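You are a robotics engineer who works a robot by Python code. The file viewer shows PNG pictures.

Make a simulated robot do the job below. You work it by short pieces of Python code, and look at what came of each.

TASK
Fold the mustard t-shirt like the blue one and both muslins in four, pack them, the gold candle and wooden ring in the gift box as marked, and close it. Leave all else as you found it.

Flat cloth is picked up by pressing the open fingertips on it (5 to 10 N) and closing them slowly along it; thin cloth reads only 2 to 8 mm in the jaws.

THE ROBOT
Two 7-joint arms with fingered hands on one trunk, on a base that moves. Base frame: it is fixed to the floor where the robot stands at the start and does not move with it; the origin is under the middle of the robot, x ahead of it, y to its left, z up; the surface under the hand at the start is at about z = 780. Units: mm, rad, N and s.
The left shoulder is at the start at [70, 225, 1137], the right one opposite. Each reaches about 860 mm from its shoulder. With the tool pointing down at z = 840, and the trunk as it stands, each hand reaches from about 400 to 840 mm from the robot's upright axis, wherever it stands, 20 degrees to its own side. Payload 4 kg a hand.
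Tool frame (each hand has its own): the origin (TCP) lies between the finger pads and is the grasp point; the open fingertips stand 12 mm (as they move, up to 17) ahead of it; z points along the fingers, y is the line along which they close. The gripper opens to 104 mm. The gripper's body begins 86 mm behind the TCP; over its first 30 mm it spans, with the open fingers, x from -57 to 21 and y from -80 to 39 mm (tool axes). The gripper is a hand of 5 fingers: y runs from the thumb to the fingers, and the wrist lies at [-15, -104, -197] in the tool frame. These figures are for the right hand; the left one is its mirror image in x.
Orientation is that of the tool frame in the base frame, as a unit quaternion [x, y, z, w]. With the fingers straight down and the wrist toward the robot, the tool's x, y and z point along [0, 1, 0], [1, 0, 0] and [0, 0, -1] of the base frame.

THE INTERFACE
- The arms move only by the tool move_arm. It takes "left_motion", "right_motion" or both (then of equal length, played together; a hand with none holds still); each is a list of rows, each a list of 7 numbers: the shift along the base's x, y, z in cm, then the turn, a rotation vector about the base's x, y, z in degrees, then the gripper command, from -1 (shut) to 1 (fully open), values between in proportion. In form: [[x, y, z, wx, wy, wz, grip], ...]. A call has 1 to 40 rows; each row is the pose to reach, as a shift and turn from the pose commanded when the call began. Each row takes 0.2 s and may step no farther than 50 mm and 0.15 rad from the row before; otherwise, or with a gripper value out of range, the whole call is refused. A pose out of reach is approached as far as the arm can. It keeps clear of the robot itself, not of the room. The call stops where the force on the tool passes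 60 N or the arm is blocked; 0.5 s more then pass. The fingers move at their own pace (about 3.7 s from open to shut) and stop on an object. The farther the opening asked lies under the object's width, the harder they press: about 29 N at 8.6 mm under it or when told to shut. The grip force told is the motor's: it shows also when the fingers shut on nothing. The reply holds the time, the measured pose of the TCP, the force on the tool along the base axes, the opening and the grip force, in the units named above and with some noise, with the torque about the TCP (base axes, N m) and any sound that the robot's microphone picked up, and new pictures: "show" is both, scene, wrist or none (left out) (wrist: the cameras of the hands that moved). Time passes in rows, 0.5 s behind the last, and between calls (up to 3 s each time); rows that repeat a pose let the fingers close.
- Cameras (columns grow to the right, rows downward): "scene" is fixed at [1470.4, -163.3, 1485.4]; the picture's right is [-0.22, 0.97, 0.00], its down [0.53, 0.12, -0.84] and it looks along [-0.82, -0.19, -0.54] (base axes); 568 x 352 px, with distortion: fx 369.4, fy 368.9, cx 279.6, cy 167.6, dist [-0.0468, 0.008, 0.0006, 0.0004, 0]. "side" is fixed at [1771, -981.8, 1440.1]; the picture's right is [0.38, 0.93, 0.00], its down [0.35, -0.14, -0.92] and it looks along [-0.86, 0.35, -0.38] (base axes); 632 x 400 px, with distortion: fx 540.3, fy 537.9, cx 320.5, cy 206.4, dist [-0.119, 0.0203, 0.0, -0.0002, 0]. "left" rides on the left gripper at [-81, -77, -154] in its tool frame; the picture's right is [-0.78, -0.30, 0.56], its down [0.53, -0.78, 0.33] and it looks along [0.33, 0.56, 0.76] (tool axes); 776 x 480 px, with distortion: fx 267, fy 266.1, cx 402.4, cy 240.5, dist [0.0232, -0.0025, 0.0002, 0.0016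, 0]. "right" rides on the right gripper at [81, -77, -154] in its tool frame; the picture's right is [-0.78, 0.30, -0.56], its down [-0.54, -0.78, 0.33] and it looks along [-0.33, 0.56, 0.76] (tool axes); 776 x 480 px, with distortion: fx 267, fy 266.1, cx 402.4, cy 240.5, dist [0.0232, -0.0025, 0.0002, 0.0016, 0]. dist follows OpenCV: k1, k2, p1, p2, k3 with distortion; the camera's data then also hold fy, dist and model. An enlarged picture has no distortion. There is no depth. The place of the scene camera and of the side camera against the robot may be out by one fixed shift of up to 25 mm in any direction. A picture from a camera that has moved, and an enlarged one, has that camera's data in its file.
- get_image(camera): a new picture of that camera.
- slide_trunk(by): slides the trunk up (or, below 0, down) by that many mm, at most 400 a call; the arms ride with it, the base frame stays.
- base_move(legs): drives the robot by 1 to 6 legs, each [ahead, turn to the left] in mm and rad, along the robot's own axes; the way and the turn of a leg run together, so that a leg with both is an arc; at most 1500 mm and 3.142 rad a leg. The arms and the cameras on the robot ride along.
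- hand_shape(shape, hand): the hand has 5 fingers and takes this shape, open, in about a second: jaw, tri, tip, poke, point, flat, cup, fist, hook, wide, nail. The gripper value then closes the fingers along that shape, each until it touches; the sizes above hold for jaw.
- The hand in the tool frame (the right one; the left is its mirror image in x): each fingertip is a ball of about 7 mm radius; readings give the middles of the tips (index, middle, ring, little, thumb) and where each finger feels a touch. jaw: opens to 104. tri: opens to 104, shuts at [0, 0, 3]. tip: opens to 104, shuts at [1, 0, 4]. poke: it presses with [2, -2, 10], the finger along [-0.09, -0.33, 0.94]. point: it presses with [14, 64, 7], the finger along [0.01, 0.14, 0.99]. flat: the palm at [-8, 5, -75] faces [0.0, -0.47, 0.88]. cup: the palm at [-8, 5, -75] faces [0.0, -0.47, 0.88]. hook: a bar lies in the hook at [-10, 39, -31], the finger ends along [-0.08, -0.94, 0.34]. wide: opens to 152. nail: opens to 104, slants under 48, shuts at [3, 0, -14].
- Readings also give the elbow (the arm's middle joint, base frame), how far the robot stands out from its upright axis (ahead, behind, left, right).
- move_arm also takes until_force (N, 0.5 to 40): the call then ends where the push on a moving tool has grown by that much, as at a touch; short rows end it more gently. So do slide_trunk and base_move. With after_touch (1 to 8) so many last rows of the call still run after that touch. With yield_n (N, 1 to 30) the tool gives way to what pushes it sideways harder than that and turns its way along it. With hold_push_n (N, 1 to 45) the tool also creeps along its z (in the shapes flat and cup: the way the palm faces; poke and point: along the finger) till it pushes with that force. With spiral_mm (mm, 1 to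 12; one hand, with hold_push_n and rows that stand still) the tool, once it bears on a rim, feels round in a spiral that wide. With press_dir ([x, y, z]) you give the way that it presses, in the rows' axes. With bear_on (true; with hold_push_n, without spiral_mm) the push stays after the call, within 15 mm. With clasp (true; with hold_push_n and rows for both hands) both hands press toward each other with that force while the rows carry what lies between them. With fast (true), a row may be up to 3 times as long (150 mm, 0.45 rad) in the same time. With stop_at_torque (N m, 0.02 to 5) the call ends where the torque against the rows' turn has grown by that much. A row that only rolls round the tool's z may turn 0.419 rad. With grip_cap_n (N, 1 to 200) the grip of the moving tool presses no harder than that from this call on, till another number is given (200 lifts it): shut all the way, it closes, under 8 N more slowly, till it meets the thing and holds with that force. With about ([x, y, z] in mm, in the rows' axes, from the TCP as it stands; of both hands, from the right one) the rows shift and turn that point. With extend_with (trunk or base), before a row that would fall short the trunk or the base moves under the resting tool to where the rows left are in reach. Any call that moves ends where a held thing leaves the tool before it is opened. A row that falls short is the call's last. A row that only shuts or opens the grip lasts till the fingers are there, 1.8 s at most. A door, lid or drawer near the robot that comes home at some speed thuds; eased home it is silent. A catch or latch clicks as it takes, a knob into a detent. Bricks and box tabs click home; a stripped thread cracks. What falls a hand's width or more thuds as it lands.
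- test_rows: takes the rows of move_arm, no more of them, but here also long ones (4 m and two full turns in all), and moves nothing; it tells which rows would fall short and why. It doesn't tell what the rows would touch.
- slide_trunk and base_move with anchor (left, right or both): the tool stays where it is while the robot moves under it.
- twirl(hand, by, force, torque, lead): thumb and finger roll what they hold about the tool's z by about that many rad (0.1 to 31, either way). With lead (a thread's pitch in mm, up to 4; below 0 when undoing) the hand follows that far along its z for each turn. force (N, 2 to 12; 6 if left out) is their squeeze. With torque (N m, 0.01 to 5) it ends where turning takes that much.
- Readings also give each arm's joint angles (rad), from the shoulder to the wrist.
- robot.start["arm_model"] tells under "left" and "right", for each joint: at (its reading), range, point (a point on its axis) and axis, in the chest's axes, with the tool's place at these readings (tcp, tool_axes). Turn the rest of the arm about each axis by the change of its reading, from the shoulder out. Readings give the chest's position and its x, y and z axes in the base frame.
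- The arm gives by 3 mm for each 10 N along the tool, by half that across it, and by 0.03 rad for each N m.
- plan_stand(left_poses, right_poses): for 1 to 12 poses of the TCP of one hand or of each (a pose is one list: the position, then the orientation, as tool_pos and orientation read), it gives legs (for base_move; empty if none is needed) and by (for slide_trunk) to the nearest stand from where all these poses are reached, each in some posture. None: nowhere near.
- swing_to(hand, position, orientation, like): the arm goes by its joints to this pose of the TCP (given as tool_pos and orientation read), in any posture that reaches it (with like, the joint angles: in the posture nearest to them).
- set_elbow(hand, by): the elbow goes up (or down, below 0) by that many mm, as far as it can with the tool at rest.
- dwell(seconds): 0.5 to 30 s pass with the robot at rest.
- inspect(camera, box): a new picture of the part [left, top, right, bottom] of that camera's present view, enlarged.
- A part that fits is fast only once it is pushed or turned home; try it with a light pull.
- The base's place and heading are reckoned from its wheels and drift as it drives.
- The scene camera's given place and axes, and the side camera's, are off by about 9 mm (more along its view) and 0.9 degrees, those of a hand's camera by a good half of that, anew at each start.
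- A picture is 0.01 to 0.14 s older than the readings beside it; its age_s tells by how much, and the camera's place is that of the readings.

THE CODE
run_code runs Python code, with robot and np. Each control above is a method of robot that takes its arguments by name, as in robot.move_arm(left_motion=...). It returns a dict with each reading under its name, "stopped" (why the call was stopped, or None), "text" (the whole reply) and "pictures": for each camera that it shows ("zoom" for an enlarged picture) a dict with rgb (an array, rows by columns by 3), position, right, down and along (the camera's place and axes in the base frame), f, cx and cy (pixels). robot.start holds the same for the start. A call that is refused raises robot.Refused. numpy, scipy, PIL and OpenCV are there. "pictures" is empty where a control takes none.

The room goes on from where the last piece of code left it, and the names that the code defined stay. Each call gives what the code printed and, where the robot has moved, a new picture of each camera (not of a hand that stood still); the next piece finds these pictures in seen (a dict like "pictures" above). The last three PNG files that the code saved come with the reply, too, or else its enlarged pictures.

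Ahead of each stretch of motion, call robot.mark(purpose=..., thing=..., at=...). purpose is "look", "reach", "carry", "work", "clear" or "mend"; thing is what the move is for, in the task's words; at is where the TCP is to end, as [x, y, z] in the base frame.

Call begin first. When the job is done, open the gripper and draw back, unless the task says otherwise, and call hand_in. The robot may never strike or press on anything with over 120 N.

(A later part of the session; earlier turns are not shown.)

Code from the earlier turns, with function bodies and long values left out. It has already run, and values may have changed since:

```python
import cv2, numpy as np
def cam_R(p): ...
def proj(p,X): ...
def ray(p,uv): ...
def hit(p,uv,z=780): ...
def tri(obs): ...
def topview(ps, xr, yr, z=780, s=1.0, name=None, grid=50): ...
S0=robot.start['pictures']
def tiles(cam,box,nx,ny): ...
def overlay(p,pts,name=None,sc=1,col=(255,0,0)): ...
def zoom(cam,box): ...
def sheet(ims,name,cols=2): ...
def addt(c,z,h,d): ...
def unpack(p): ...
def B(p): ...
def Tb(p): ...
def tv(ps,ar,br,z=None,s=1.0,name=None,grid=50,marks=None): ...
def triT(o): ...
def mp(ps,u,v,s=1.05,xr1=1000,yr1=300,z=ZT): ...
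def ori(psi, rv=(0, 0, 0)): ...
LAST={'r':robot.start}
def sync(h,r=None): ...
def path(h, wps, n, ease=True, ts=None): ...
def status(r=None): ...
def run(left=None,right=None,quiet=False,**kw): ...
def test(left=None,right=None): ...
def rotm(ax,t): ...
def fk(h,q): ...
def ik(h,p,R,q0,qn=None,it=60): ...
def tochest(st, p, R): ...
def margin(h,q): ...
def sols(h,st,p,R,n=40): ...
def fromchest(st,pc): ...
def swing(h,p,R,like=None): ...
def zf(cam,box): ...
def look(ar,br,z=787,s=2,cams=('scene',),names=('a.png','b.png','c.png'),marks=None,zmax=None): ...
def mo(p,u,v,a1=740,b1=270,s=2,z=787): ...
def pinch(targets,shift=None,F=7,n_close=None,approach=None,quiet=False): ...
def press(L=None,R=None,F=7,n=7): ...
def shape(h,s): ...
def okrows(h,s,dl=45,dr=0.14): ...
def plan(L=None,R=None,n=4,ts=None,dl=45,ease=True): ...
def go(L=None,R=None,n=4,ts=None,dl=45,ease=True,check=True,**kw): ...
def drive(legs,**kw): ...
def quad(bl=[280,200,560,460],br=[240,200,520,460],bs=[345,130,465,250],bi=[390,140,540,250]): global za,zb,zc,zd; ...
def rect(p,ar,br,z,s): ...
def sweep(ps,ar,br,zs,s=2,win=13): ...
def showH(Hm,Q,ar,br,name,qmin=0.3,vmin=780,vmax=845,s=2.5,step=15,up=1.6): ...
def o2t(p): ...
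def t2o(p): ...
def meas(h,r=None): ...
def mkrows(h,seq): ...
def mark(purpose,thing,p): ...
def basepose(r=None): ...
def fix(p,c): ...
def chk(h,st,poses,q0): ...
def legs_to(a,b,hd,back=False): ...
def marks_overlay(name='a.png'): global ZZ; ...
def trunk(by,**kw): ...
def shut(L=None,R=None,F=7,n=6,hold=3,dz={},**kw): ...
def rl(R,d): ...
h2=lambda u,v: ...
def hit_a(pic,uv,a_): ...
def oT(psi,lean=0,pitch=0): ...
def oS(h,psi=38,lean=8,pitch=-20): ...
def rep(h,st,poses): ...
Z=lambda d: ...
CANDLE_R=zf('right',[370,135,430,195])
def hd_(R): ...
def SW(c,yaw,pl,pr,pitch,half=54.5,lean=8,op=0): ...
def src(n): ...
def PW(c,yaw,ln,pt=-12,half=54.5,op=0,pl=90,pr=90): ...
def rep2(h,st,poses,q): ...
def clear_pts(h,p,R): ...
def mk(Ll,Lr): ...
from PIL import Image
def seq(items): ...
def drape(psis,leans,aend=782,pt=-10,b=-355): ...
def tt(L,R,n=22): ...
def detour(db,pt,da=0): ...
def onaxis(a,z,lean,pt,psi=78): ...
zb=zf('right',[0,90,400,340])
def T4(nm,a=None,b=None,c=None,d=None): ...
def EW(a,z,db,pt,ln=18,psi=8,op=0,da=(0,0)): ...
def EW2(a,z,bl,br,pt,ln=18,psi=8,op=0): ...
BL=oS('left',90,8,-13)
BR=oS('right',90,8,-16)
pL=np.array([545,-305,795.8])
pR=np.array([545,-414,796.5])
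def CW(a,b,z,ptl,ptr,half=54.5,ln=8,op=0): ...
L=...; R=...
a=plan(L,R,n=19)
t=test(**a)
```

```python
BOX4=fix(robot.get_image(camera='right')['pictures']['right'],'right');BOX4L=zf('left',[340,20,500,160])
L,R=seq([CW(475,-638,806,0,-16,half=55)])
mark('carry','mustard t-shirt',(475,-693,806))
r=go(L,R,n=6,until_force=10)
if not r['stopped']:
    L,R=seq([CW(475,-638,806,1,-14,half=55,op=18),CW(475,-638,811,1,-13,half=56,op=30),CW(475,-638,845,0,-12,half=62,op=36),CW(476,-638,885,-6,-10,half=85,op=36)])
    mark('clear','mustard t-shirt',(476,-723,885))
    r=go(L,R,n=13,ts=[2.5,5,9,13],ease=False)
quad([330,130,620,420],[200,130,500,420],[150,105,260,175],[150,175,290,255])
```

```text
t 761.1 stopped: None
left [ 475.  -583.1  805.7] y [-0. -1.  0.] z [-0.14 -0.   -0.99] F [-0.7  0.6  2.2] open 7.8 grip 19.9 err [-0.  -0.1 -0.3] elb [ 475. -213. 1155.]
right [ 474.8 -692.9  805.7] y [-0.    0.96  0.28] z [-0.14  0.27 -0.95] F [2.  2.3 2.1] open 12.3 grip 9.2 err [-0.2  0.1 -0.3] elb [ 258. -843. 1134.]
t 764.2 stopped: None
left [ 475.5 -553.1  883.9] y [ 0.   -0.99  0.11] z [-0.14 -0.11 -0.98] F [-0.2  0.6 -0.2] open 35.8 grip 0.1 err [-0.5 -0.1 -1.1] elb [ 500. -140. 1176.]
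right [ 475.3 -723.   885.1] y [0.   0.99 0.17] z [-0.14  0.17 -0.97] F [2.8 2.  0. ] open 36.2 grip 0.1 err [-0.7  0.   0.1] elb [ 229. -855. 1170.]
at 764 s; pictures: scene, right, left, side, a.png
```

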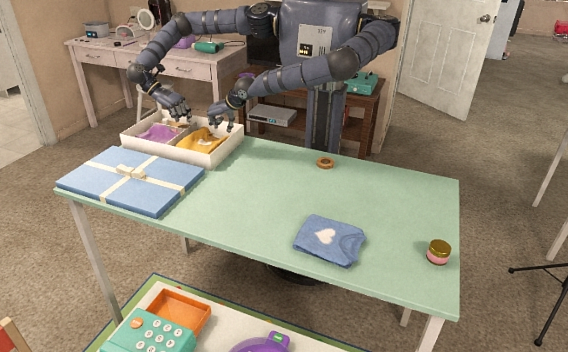

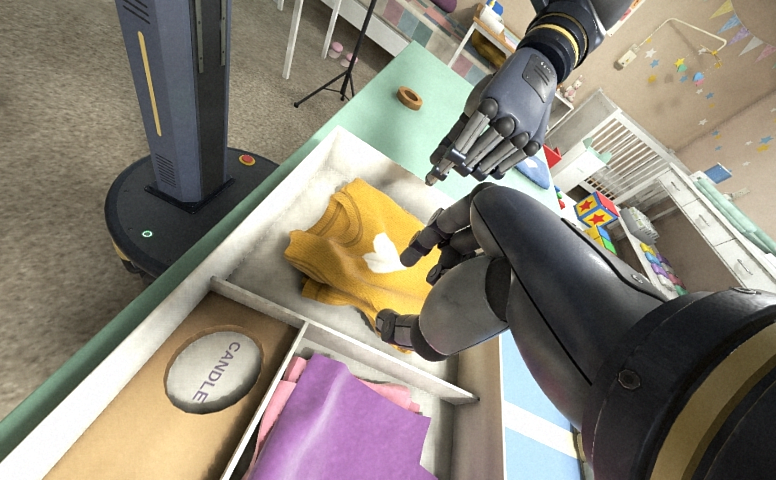

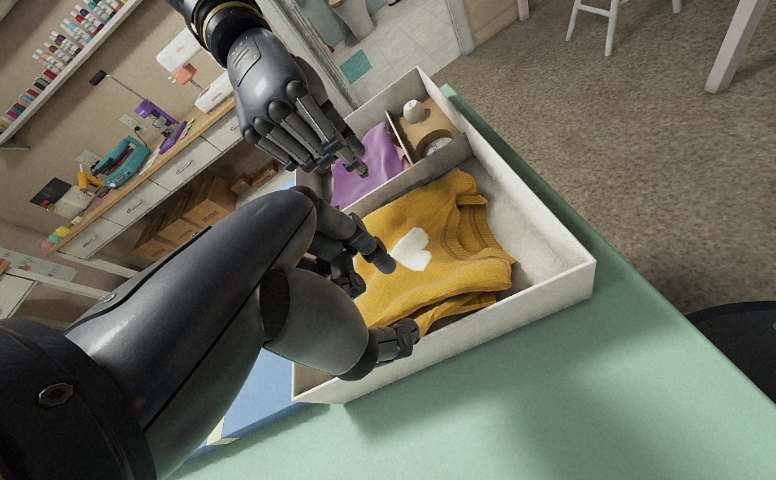

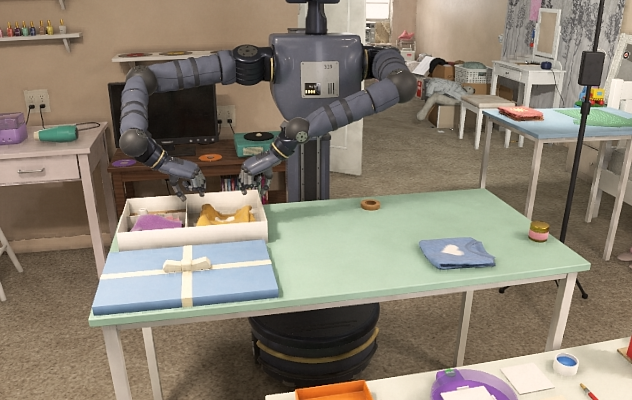

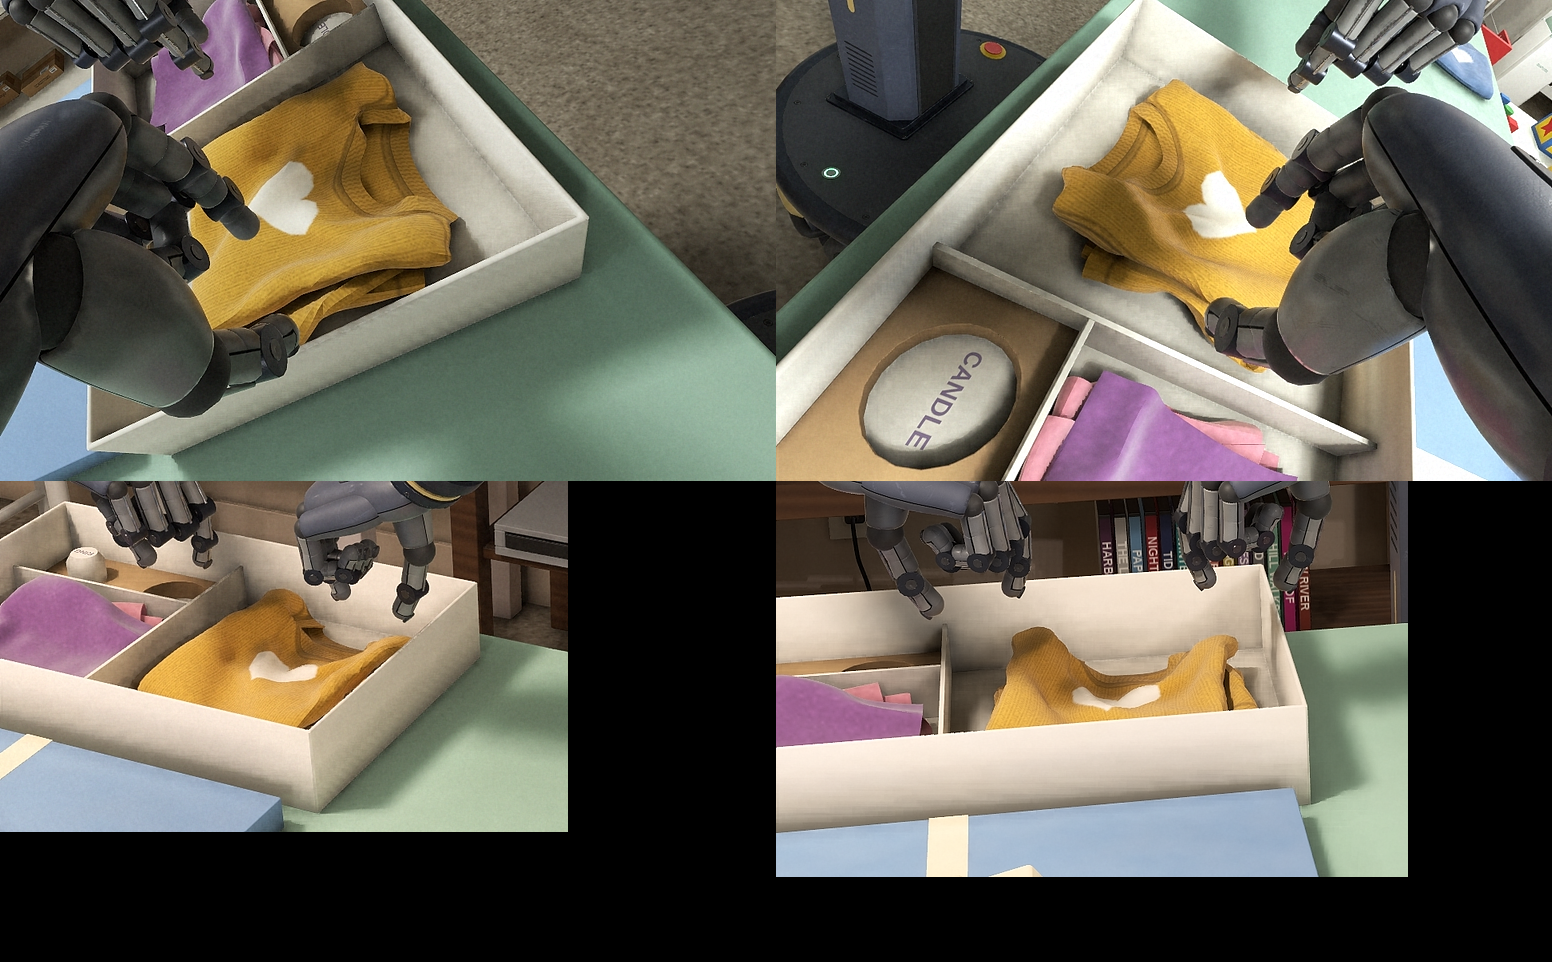

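```python
BOX5=fix(robot.get_image(camera='right')['pictures']['right'],'right');BOX5z=zb
T4('R shoulder top',a=(362,65),b=(1065,170),c=(280,590),d=(1030,628))
T4('L shoulder top',b=(1178,80),c=(395,636),d=(1217,635))
T4('heart tip',a=(248,205),b=(1255,232),c=(288,682),d=(1110,710))
_=look((340,620),(-760,-510),z=805,s=2.6,cams=('left','right','scene'),names=('a.png','b.png','c.png'))
```

```text
R shoulder top (array([ 387.8, -686.1,  826.5]), [array([5.2, 0.9]), array([5. , 1.7]), array([-1.6, -2.5]), array([-1.3,  0.6])])
L shoulder top (array([ 410.6, -565.9,  820.3]), [array([1.9, 1.1]), array([ 3.5, -1. ]), array([-3.3,  1.1])])
heart tip (array([ 496.1, -636.3,  809.4]), [array([ 8.8, 10.4]), array([ -5.7, -17.1]), array([-27.9,  -2.2]), array([4.8, 0.5])])
at 764 s; pictures: a.png, b.png, c.png
```

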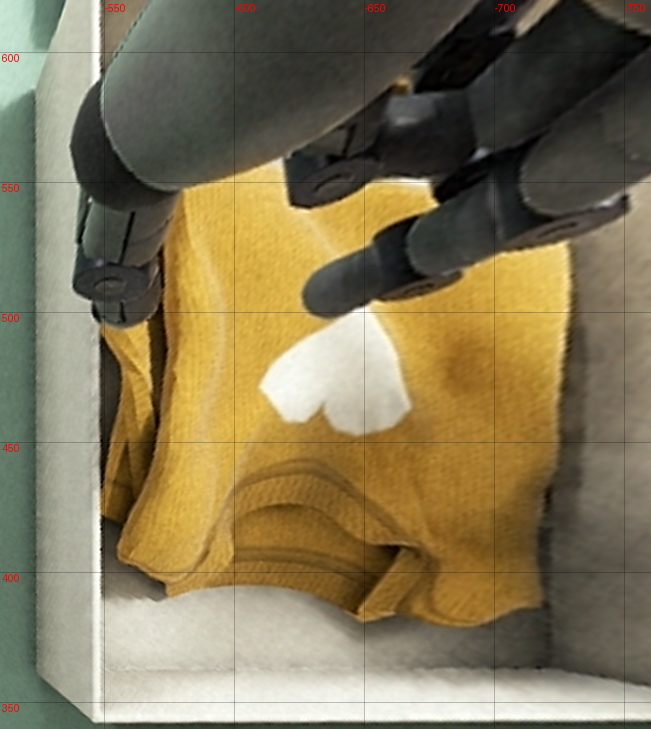

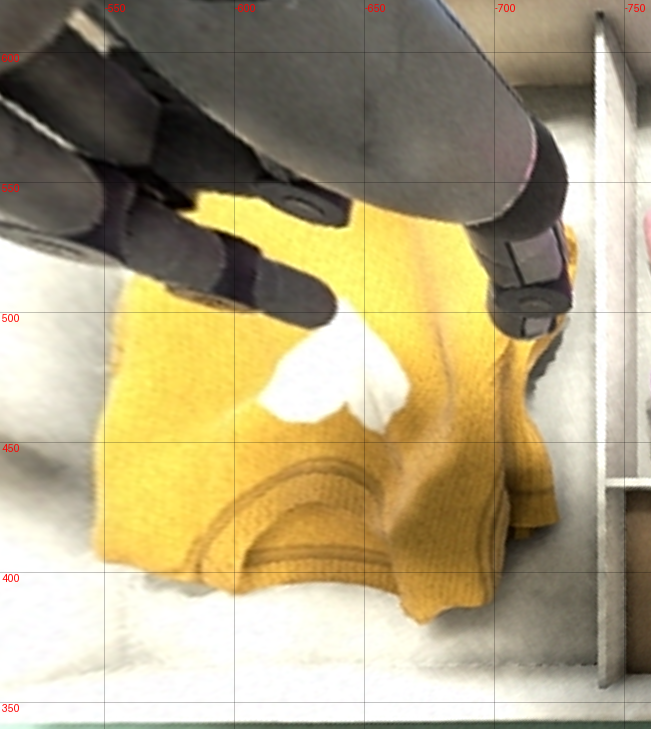

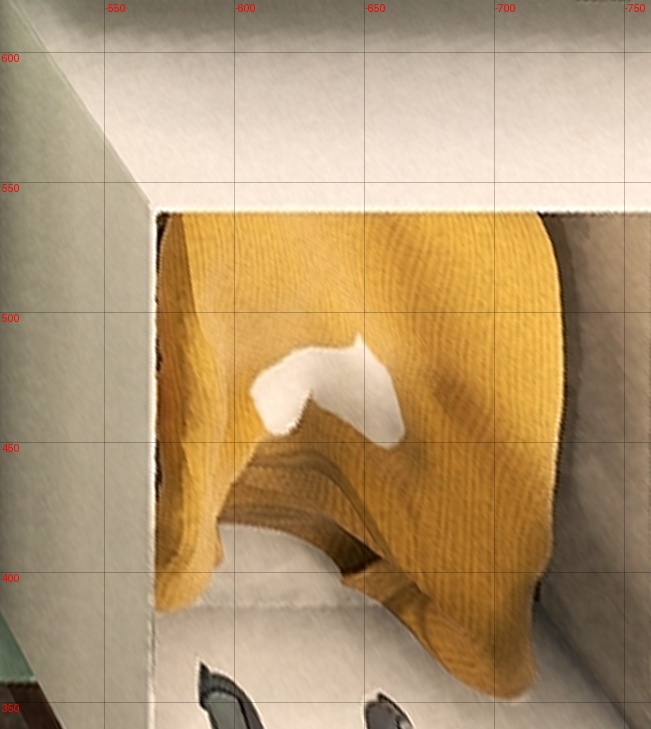

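```python
PL=oS('left',88,8,0);PR=oS('right',88,8,-15)
aL=[((448,-580,868),oS('left',89,8,-2),16),((428,-588,835),PL,6),((426,-587,812),PL,4),((426,-585,802),PL,4),((426,-585,802),PL,4),((428,-586,830),PL,4),((450,-560,890),oS('left',86,8,-6),20)]
aR=[((440,-700,870),oS('right',89,8,-13),16),((416,-685,838),PR,6),((414,-685,812),PR,4),((414,-690,802),PR,4),((414,-690,802),PR,4),((416,-690,830),PR,4),((445,-700,892),oS('right',86,8,-12),20)]
a=plan(aL,aR,n=21,ts=[4,7,10,12.5,14.5,17,21],ease=False);t=test(**a)
if 'every row is in reach' in t['text']:
    mark('work','mustard t-shirt',(414,-690,802))
    r=run(**a)
    quad([330,130,620,420],[200,130,500,420],[150,105,260,175],[150,175,290,255])
```

```text
left hand would fall short: row 6, 7, 8, 9, 10, 11, 12, 13, 14, 15, 16, 17, 18, 19 (row 6: the arm would meet the robot's body; short by 17.0 mm and 0.017 rad; another posture of the arm reaches the last pose; with extend_with the robot looks for a place from which the rows are in reach)
left fingertips at the last pose, as now bent (base frame): [[347.0, -653.0, 887.0], [366.0, -620.0, 934.0], [384.0, -618.0, 939.0], [395.0, -618.0, 944.0], [352.0, -602.0, 883.0]]
right fingertips at the last pose, as now bent (base frame): [[327.0, -740.0, 893.0], [333.0, -781.0, 936.0], [349.0, -789.0, 941.0], [361.0, -794.0, 945.0], [316.0, -788.0, 884.0]]
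at 764 s; pictures: scene, side
```

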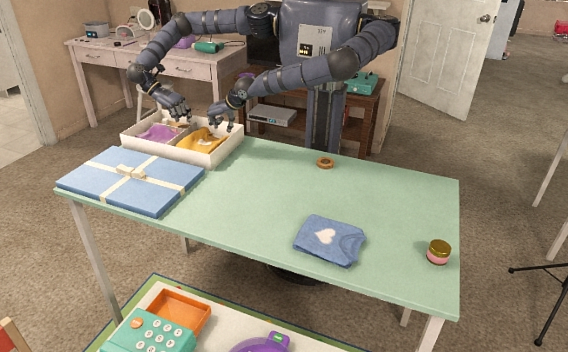

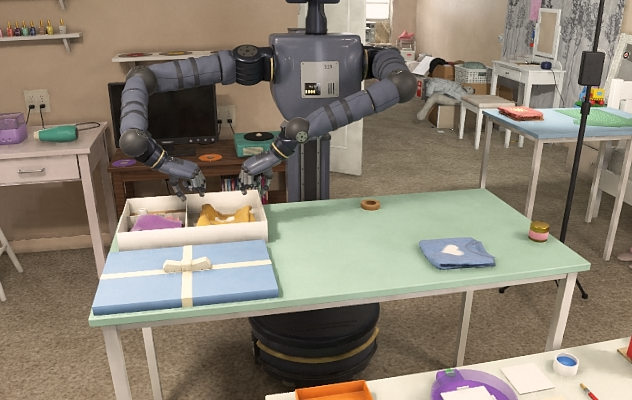

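```python
for ln,psi in[(20,92),(26,96)]:
    PL=oS('left',psi,ln,0)
    aL=[((448,-580,868),oS('left',psi,ln-5,-2),16),((429,-588,835),PL,6),((427,-587,812),PL,4),((427,-585,802),PL,4),((427,-585,802),PL,4),((429,-586,830),PL,4),((455,-560,890),oS('left',88,12,-6),20)]
    a=plan(aL,aR,n=21,ts=[4,7,10,12.5,14.5,17,21],ease=False);t=test(**a)
    if 'every row is in reach' in t['text']:
        print(ln,psi)
        mark('work','mustard t-shirt',(414,-690,802))
        r=run(**a)
        quad([330,130,620,420],[200,130,500,420],[150,105,260,175],[150,175,290,255]);break
```

```text
every row is in reach
left fingertips at the last pose, as now bent (base frame): [[351.0, -653.0, 887.0], [375.0, -622.0, 933.0], [392.0, -621.0, 937.0], [404.0, -621.0, 940.0], [357.0, -603.0, 883.0]]
right fingertips at the last pose, as now bent (base frame): [[327.0, -740.0, 893.0], [333.0, -781.0, 936.0], [349.0, -789.0, 941.0], [361.0, -794.0, 945.0], [316.0, -788.0, 884.0]]
20 92
t 768.9 stopped: None
left [ 454.8 -559.4  889.1] y [ 0.03 -0.99  0.11] z [-0.21 -0.11 -0.97] F [-0.1 -0.3 -0.4] open 21.9 grip 0.0 err [-0.2  0.6 -0.9] elb [ 433. -139. 1002.]
right [ 444.9 -699.8  892.4] y [0.07 0.98 0.21] z [-0.12  0.22 -0.97] F [1.2 2.8 2.5] open 17.8 grip 0.0 err [-0.1  0.2  0.4] elb [ 194. -861. 1187.]
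at 769 s; pictures: scene, right, left, side, a.png
```

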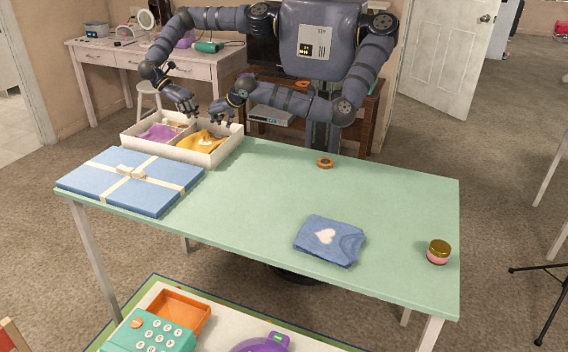

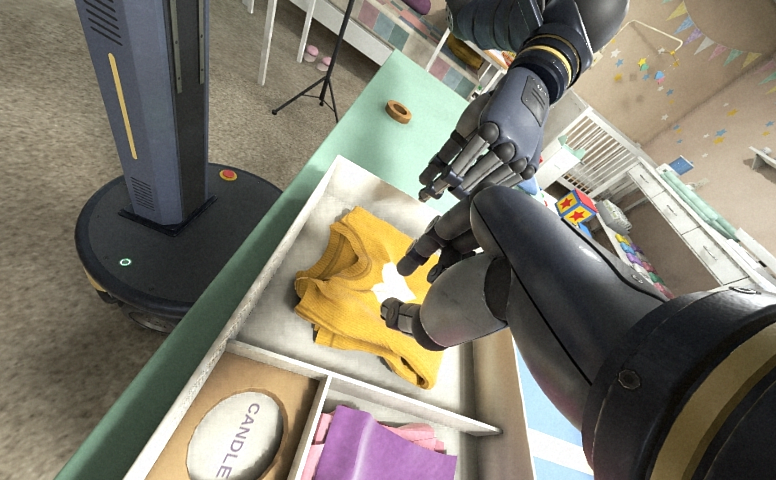

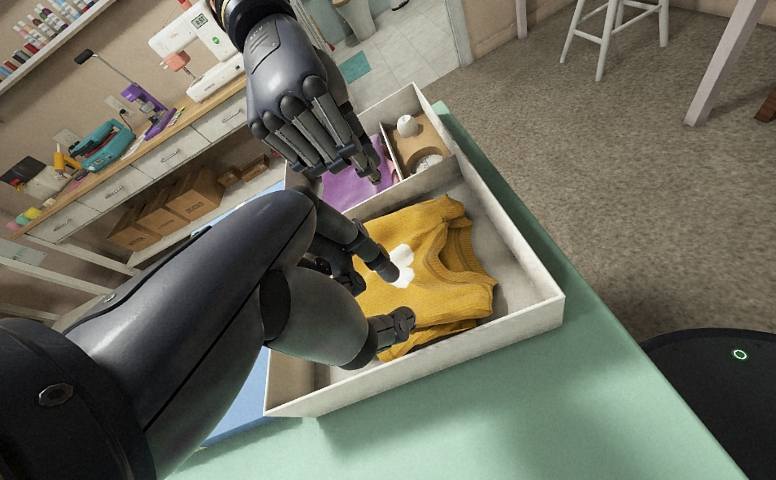

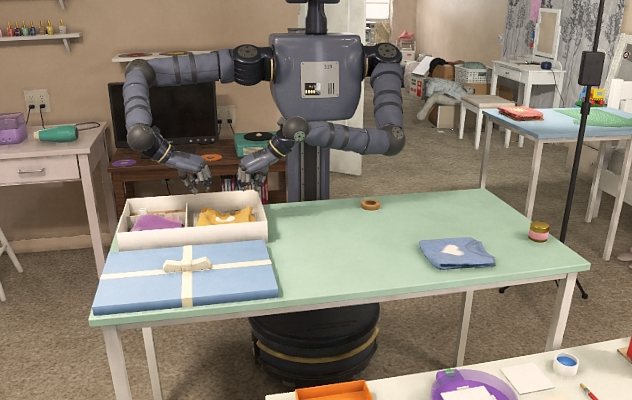

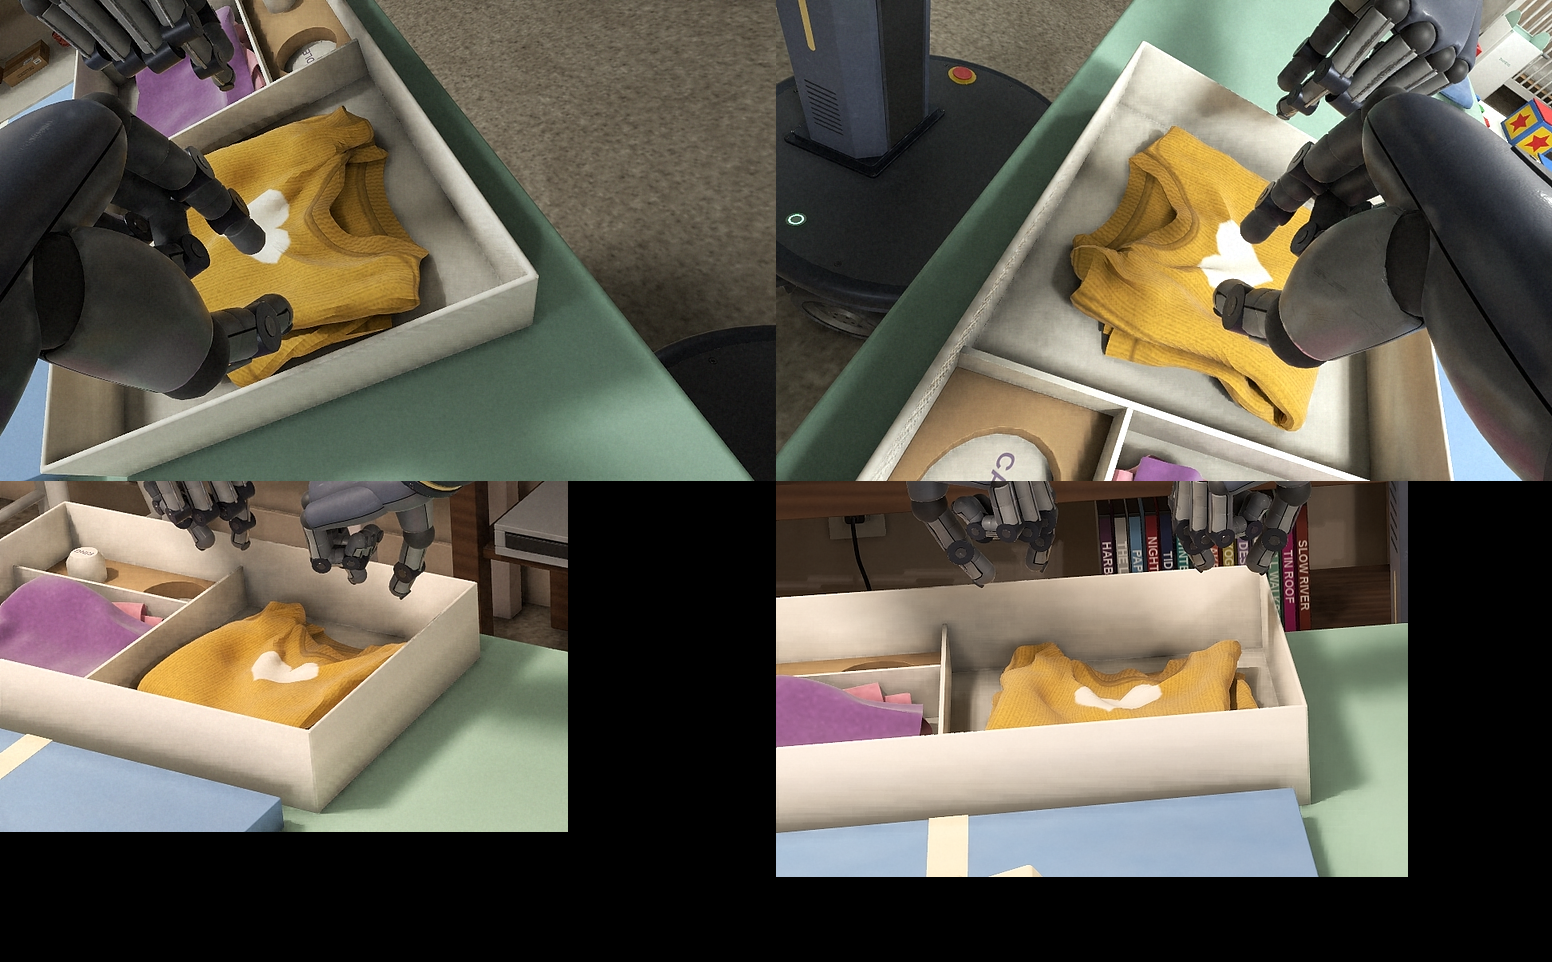

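```python
BOX6=fix(robot.get_image(camera='right')['pictures']['right'],'right');BOX6z=zf('right',[150,350,330,480]);BOX6L=zf('left',[360,80,480,190])
ims=[]
for p in (BOX4,BOX5z,BOX6z):
    tv([p],(350,440),(-840,-740),z=805,s=4,name='t.png',grid=10);ims.append(Image.open('t.png').copy())
for nm in('BOX1f','BOX2f','BOX3f'):
    p=globals()[nm];print(nm,type(p), np.round(Tb(p['position'])) if isinstance(p,dict) else None)
    tv([p],(350,440),(-840,-740),z=805,s=4,name='t.png',grid=10);ims.append(Image.open('t.png').copy())
W=Image.new('RGB',(1200,720))
for i,im in enumerate(ims): W.paste(im,((i%3)*400,(i//3)*360))
W.save('a.png')
Image.fromarray(BOX6L['rgb']).save('b.png')
for p in (BOX4,BOX5z,BOX6z,BOX6L): print(np.round(Tb(p['position'])))
import os;os.remove('t.png')
```

```text
BOX1f <class 'dict'> [ 429. -406. 1107.]
BOX2f <class 'dict'> [ 377. -749.  984.]
BOX3f <class 'dict'> [ 387. -739. 1053.]
[ 420. -816.  973.]
[ 420. -829. 1032.]
[ 381. -808. 1035.]
[ 401. -471. 1042.]
at 769 s; pictures: a.png, b.png
```

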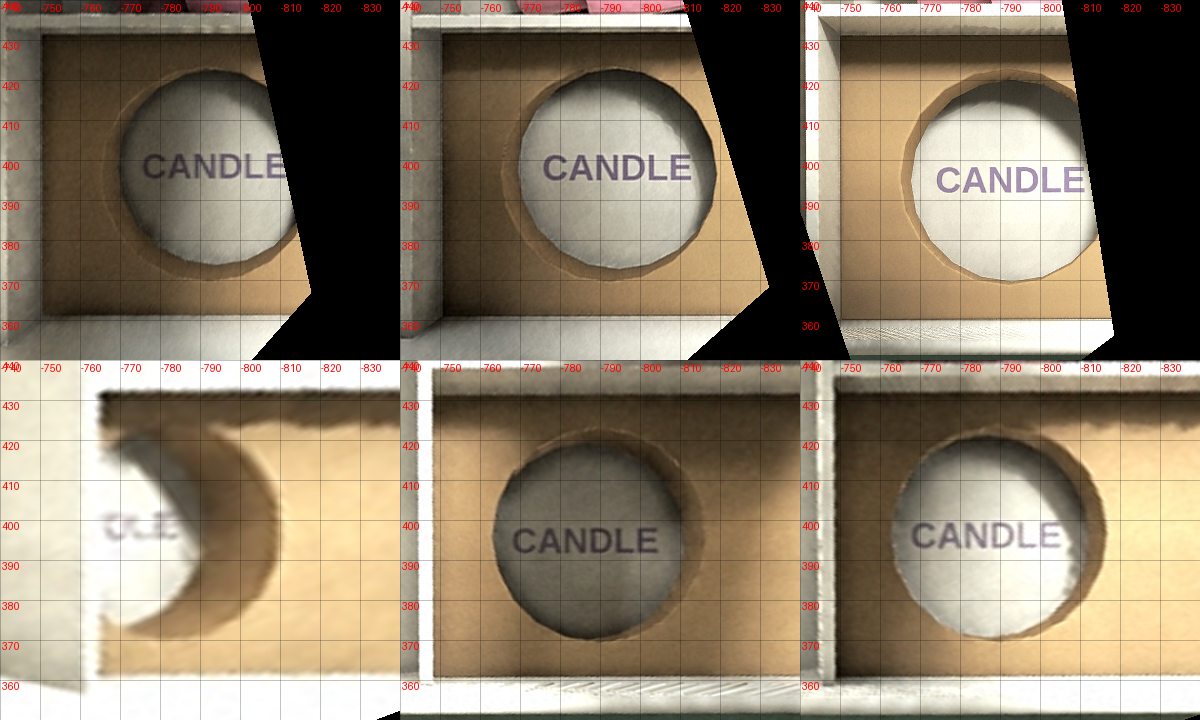

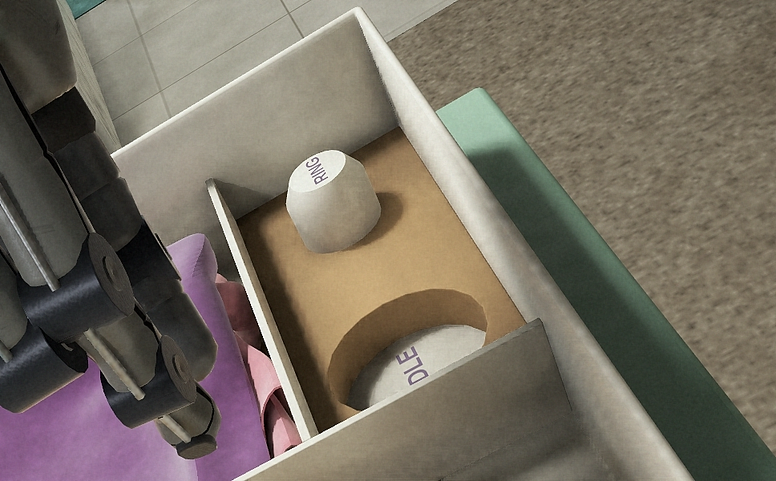

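```python
def zbox(cam,p,w,h=None):
    q=fix(S0[cam],cam) if cam in('scene','side') else fix(robot.get_image(camera=cam)['pictures'][cam],cam)
    uv=proj(q,B([p]))[0];h=h or w*0.62
    return zf(cam,[uv[0]-w/2,uv[1]-h/2,uv[0]+w/2,uv[1]+h/2])
za=zbox('scene',(732,212,805),70);zb=zbox('side',(732,212,805),70);zc=zbox('scene',(394,-868,815),50);zd=zbox('side',(394,-868,815),60)
sheet([Image.fromarray(z['rgb']) for z in(za,zb,zc,zd)],'a.png')
ims=[]
for nm in('BOX1f','BOX2f','BOX3f','BOX6L'):
    tv([globals()[nm]],(350,440),(-920,-820),z=826,s=4,name='t.png',grid=10);ims.append(Image.open('t.png').copy())
W=Image.new('RGB',(800,720))
for i,im in enumerate(ims): W.paste(im,((i%2)*400,(i//2)*360))
W.save('b.png');os.remove('t.png')
print(CANDLE_R.keys() if isinstance(CANDLE_R,dict) else CANDLE_R)
print(np.round(LAST['r']['right_joint angles'],2),np.round(LAST['r']['left_joint angles'],2))
```

```text
dict_keys(['position', 'right', 'down', 'along', 'f', 'cx', 'cy', 'age_s', 'rgb'])
[ 1.03  1.54 -1.45  1.66  2.43 -1.27 -1.69] [ 0.9  -0.11 -1.24  1.47 -1.99  1.11  3.  ]
at 769 s; pictures: a.png, b.png
```

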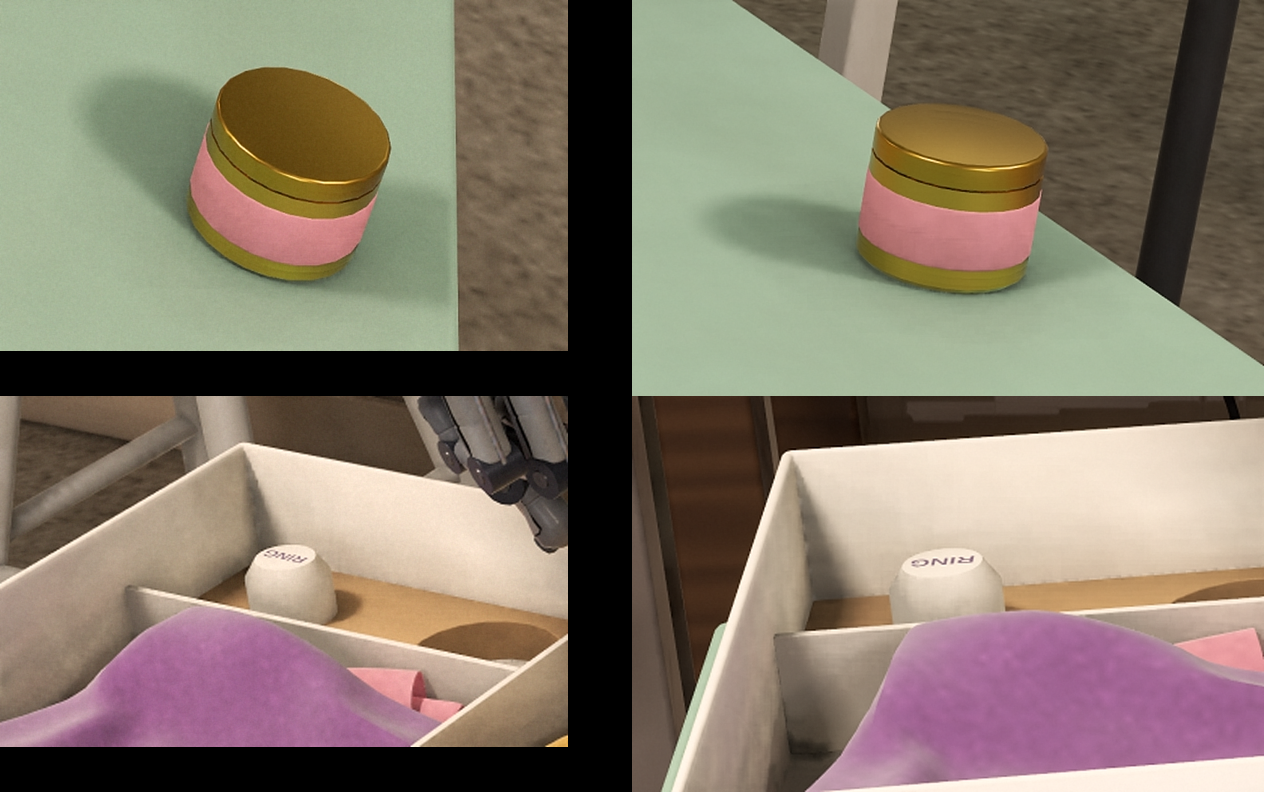

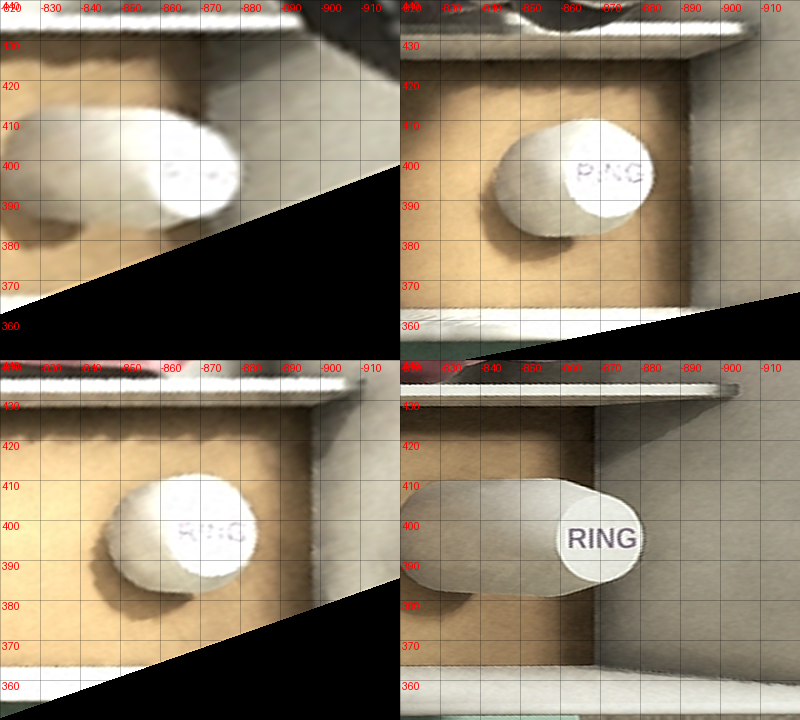

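```python
CL=oS('left',-5,0,0);RG=oS('right',62,6,0)
aL=[((510,-400,925),oS('left',70,10,-6),40),((620,-80,945),oS('left',32,6,-4),66),((712,170,925),oS('left',2,1,-1),76),((730,210,885),CL,78)]
aR=[((455,-640,915),oS('right',82,8,-10),22),((465,-470,925),oS('right',74,8,-6),24),((445,-250,905),oS('right',66,7,-2),26),((424,-162,858),RG,26)]
a=plan(aL,aR,n=24,ts=[5,12,19,24]);t=test(**a)
```

```text
every row is in reach
left fingertips at the last pose, as now bent (base frame): [[771.0, 84.0, 880.0], [752.0, 94.0, 930.0], [749.0, 111.0, 938.0], [749.0, 122.0, 945.0], [737.0, 86.0, 880.0]]
right fingertips at the last pose, as now bent (base frame): [[401.0, -217.0, 854.0], [400.0, -241.0, 904.0], [411.0, -255.0, 910.0], [420.0, -262.0, 916.0], [380.0, -244.0, 855.0]]
at 769 s; pictures: scene, side
```

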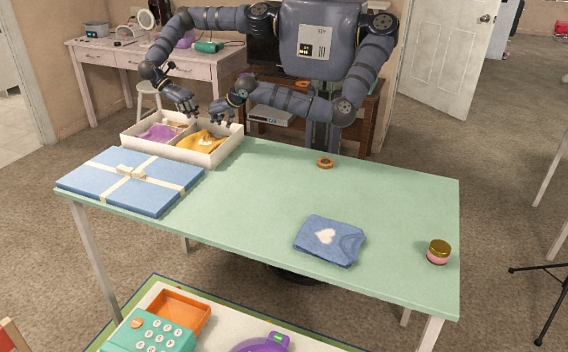

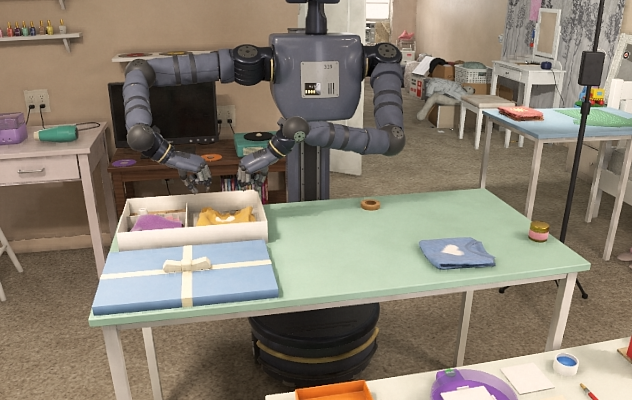

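```python
mark('reach','gold candle',(730,210,885))
r=run(**a)
r=shape('left','tri')
print(np.round(LAST['r']['right_joint angles'],2),np.round(LAST['r']['left_joint angles'],2))
za=zbox('left',(732,212,815),170);zb=zbox('right',(408,-178,797),170);zc=zbox('scene',(732,212,840),90);zd=zbox('scene',(412,-170,820),70)
sheet([Image.fromarray(z['rgb']) for z in(za,zb,zc,zd)],'a.png')
tv([za],(692,772),(172,252),z=828.5,s=6,name='b.png',grid=10)
tv([zb],(365,450),(-222,-135),z=797,s=6,name='c.png',grid=10)
```

```text
t 776.1 stopped: None
left [729.9 210.  883.7] y [1.   0.08 0.  ] z [ 0. -0. -1.] F [0.1 0.3 0. ] open 75.0 grip 0.0 err [-0.1 -0.  -1.3] elb [344. 115. 994.]
right [ 424.  -162.1  857.9] y [0.47 0.88 0.  ] z [-0.1   0.05 -0.99] F [3.1 3.1 0.5] open 25.0 grip 0.1 err [-0.  -0.1 -0.1] elb [ 453. -579. 1036.]
[[-7.7, 55.3, 4.8], [9.9, 53.8, 4.2], [25.6, -6.9, -54.8], [35.8, -8.9, -61.9], [-0.5, -58.4, 1.6]] 96.0
[ 1.05  0.19 -1.61  1.99  0.68 -1.1   0.8 ] [ 0.61  0.64  0.12  1.19 -2.53  1.28  2.91]
at 777 s; pictures: scene, right, left, side, a.png, b.png, c.png
```

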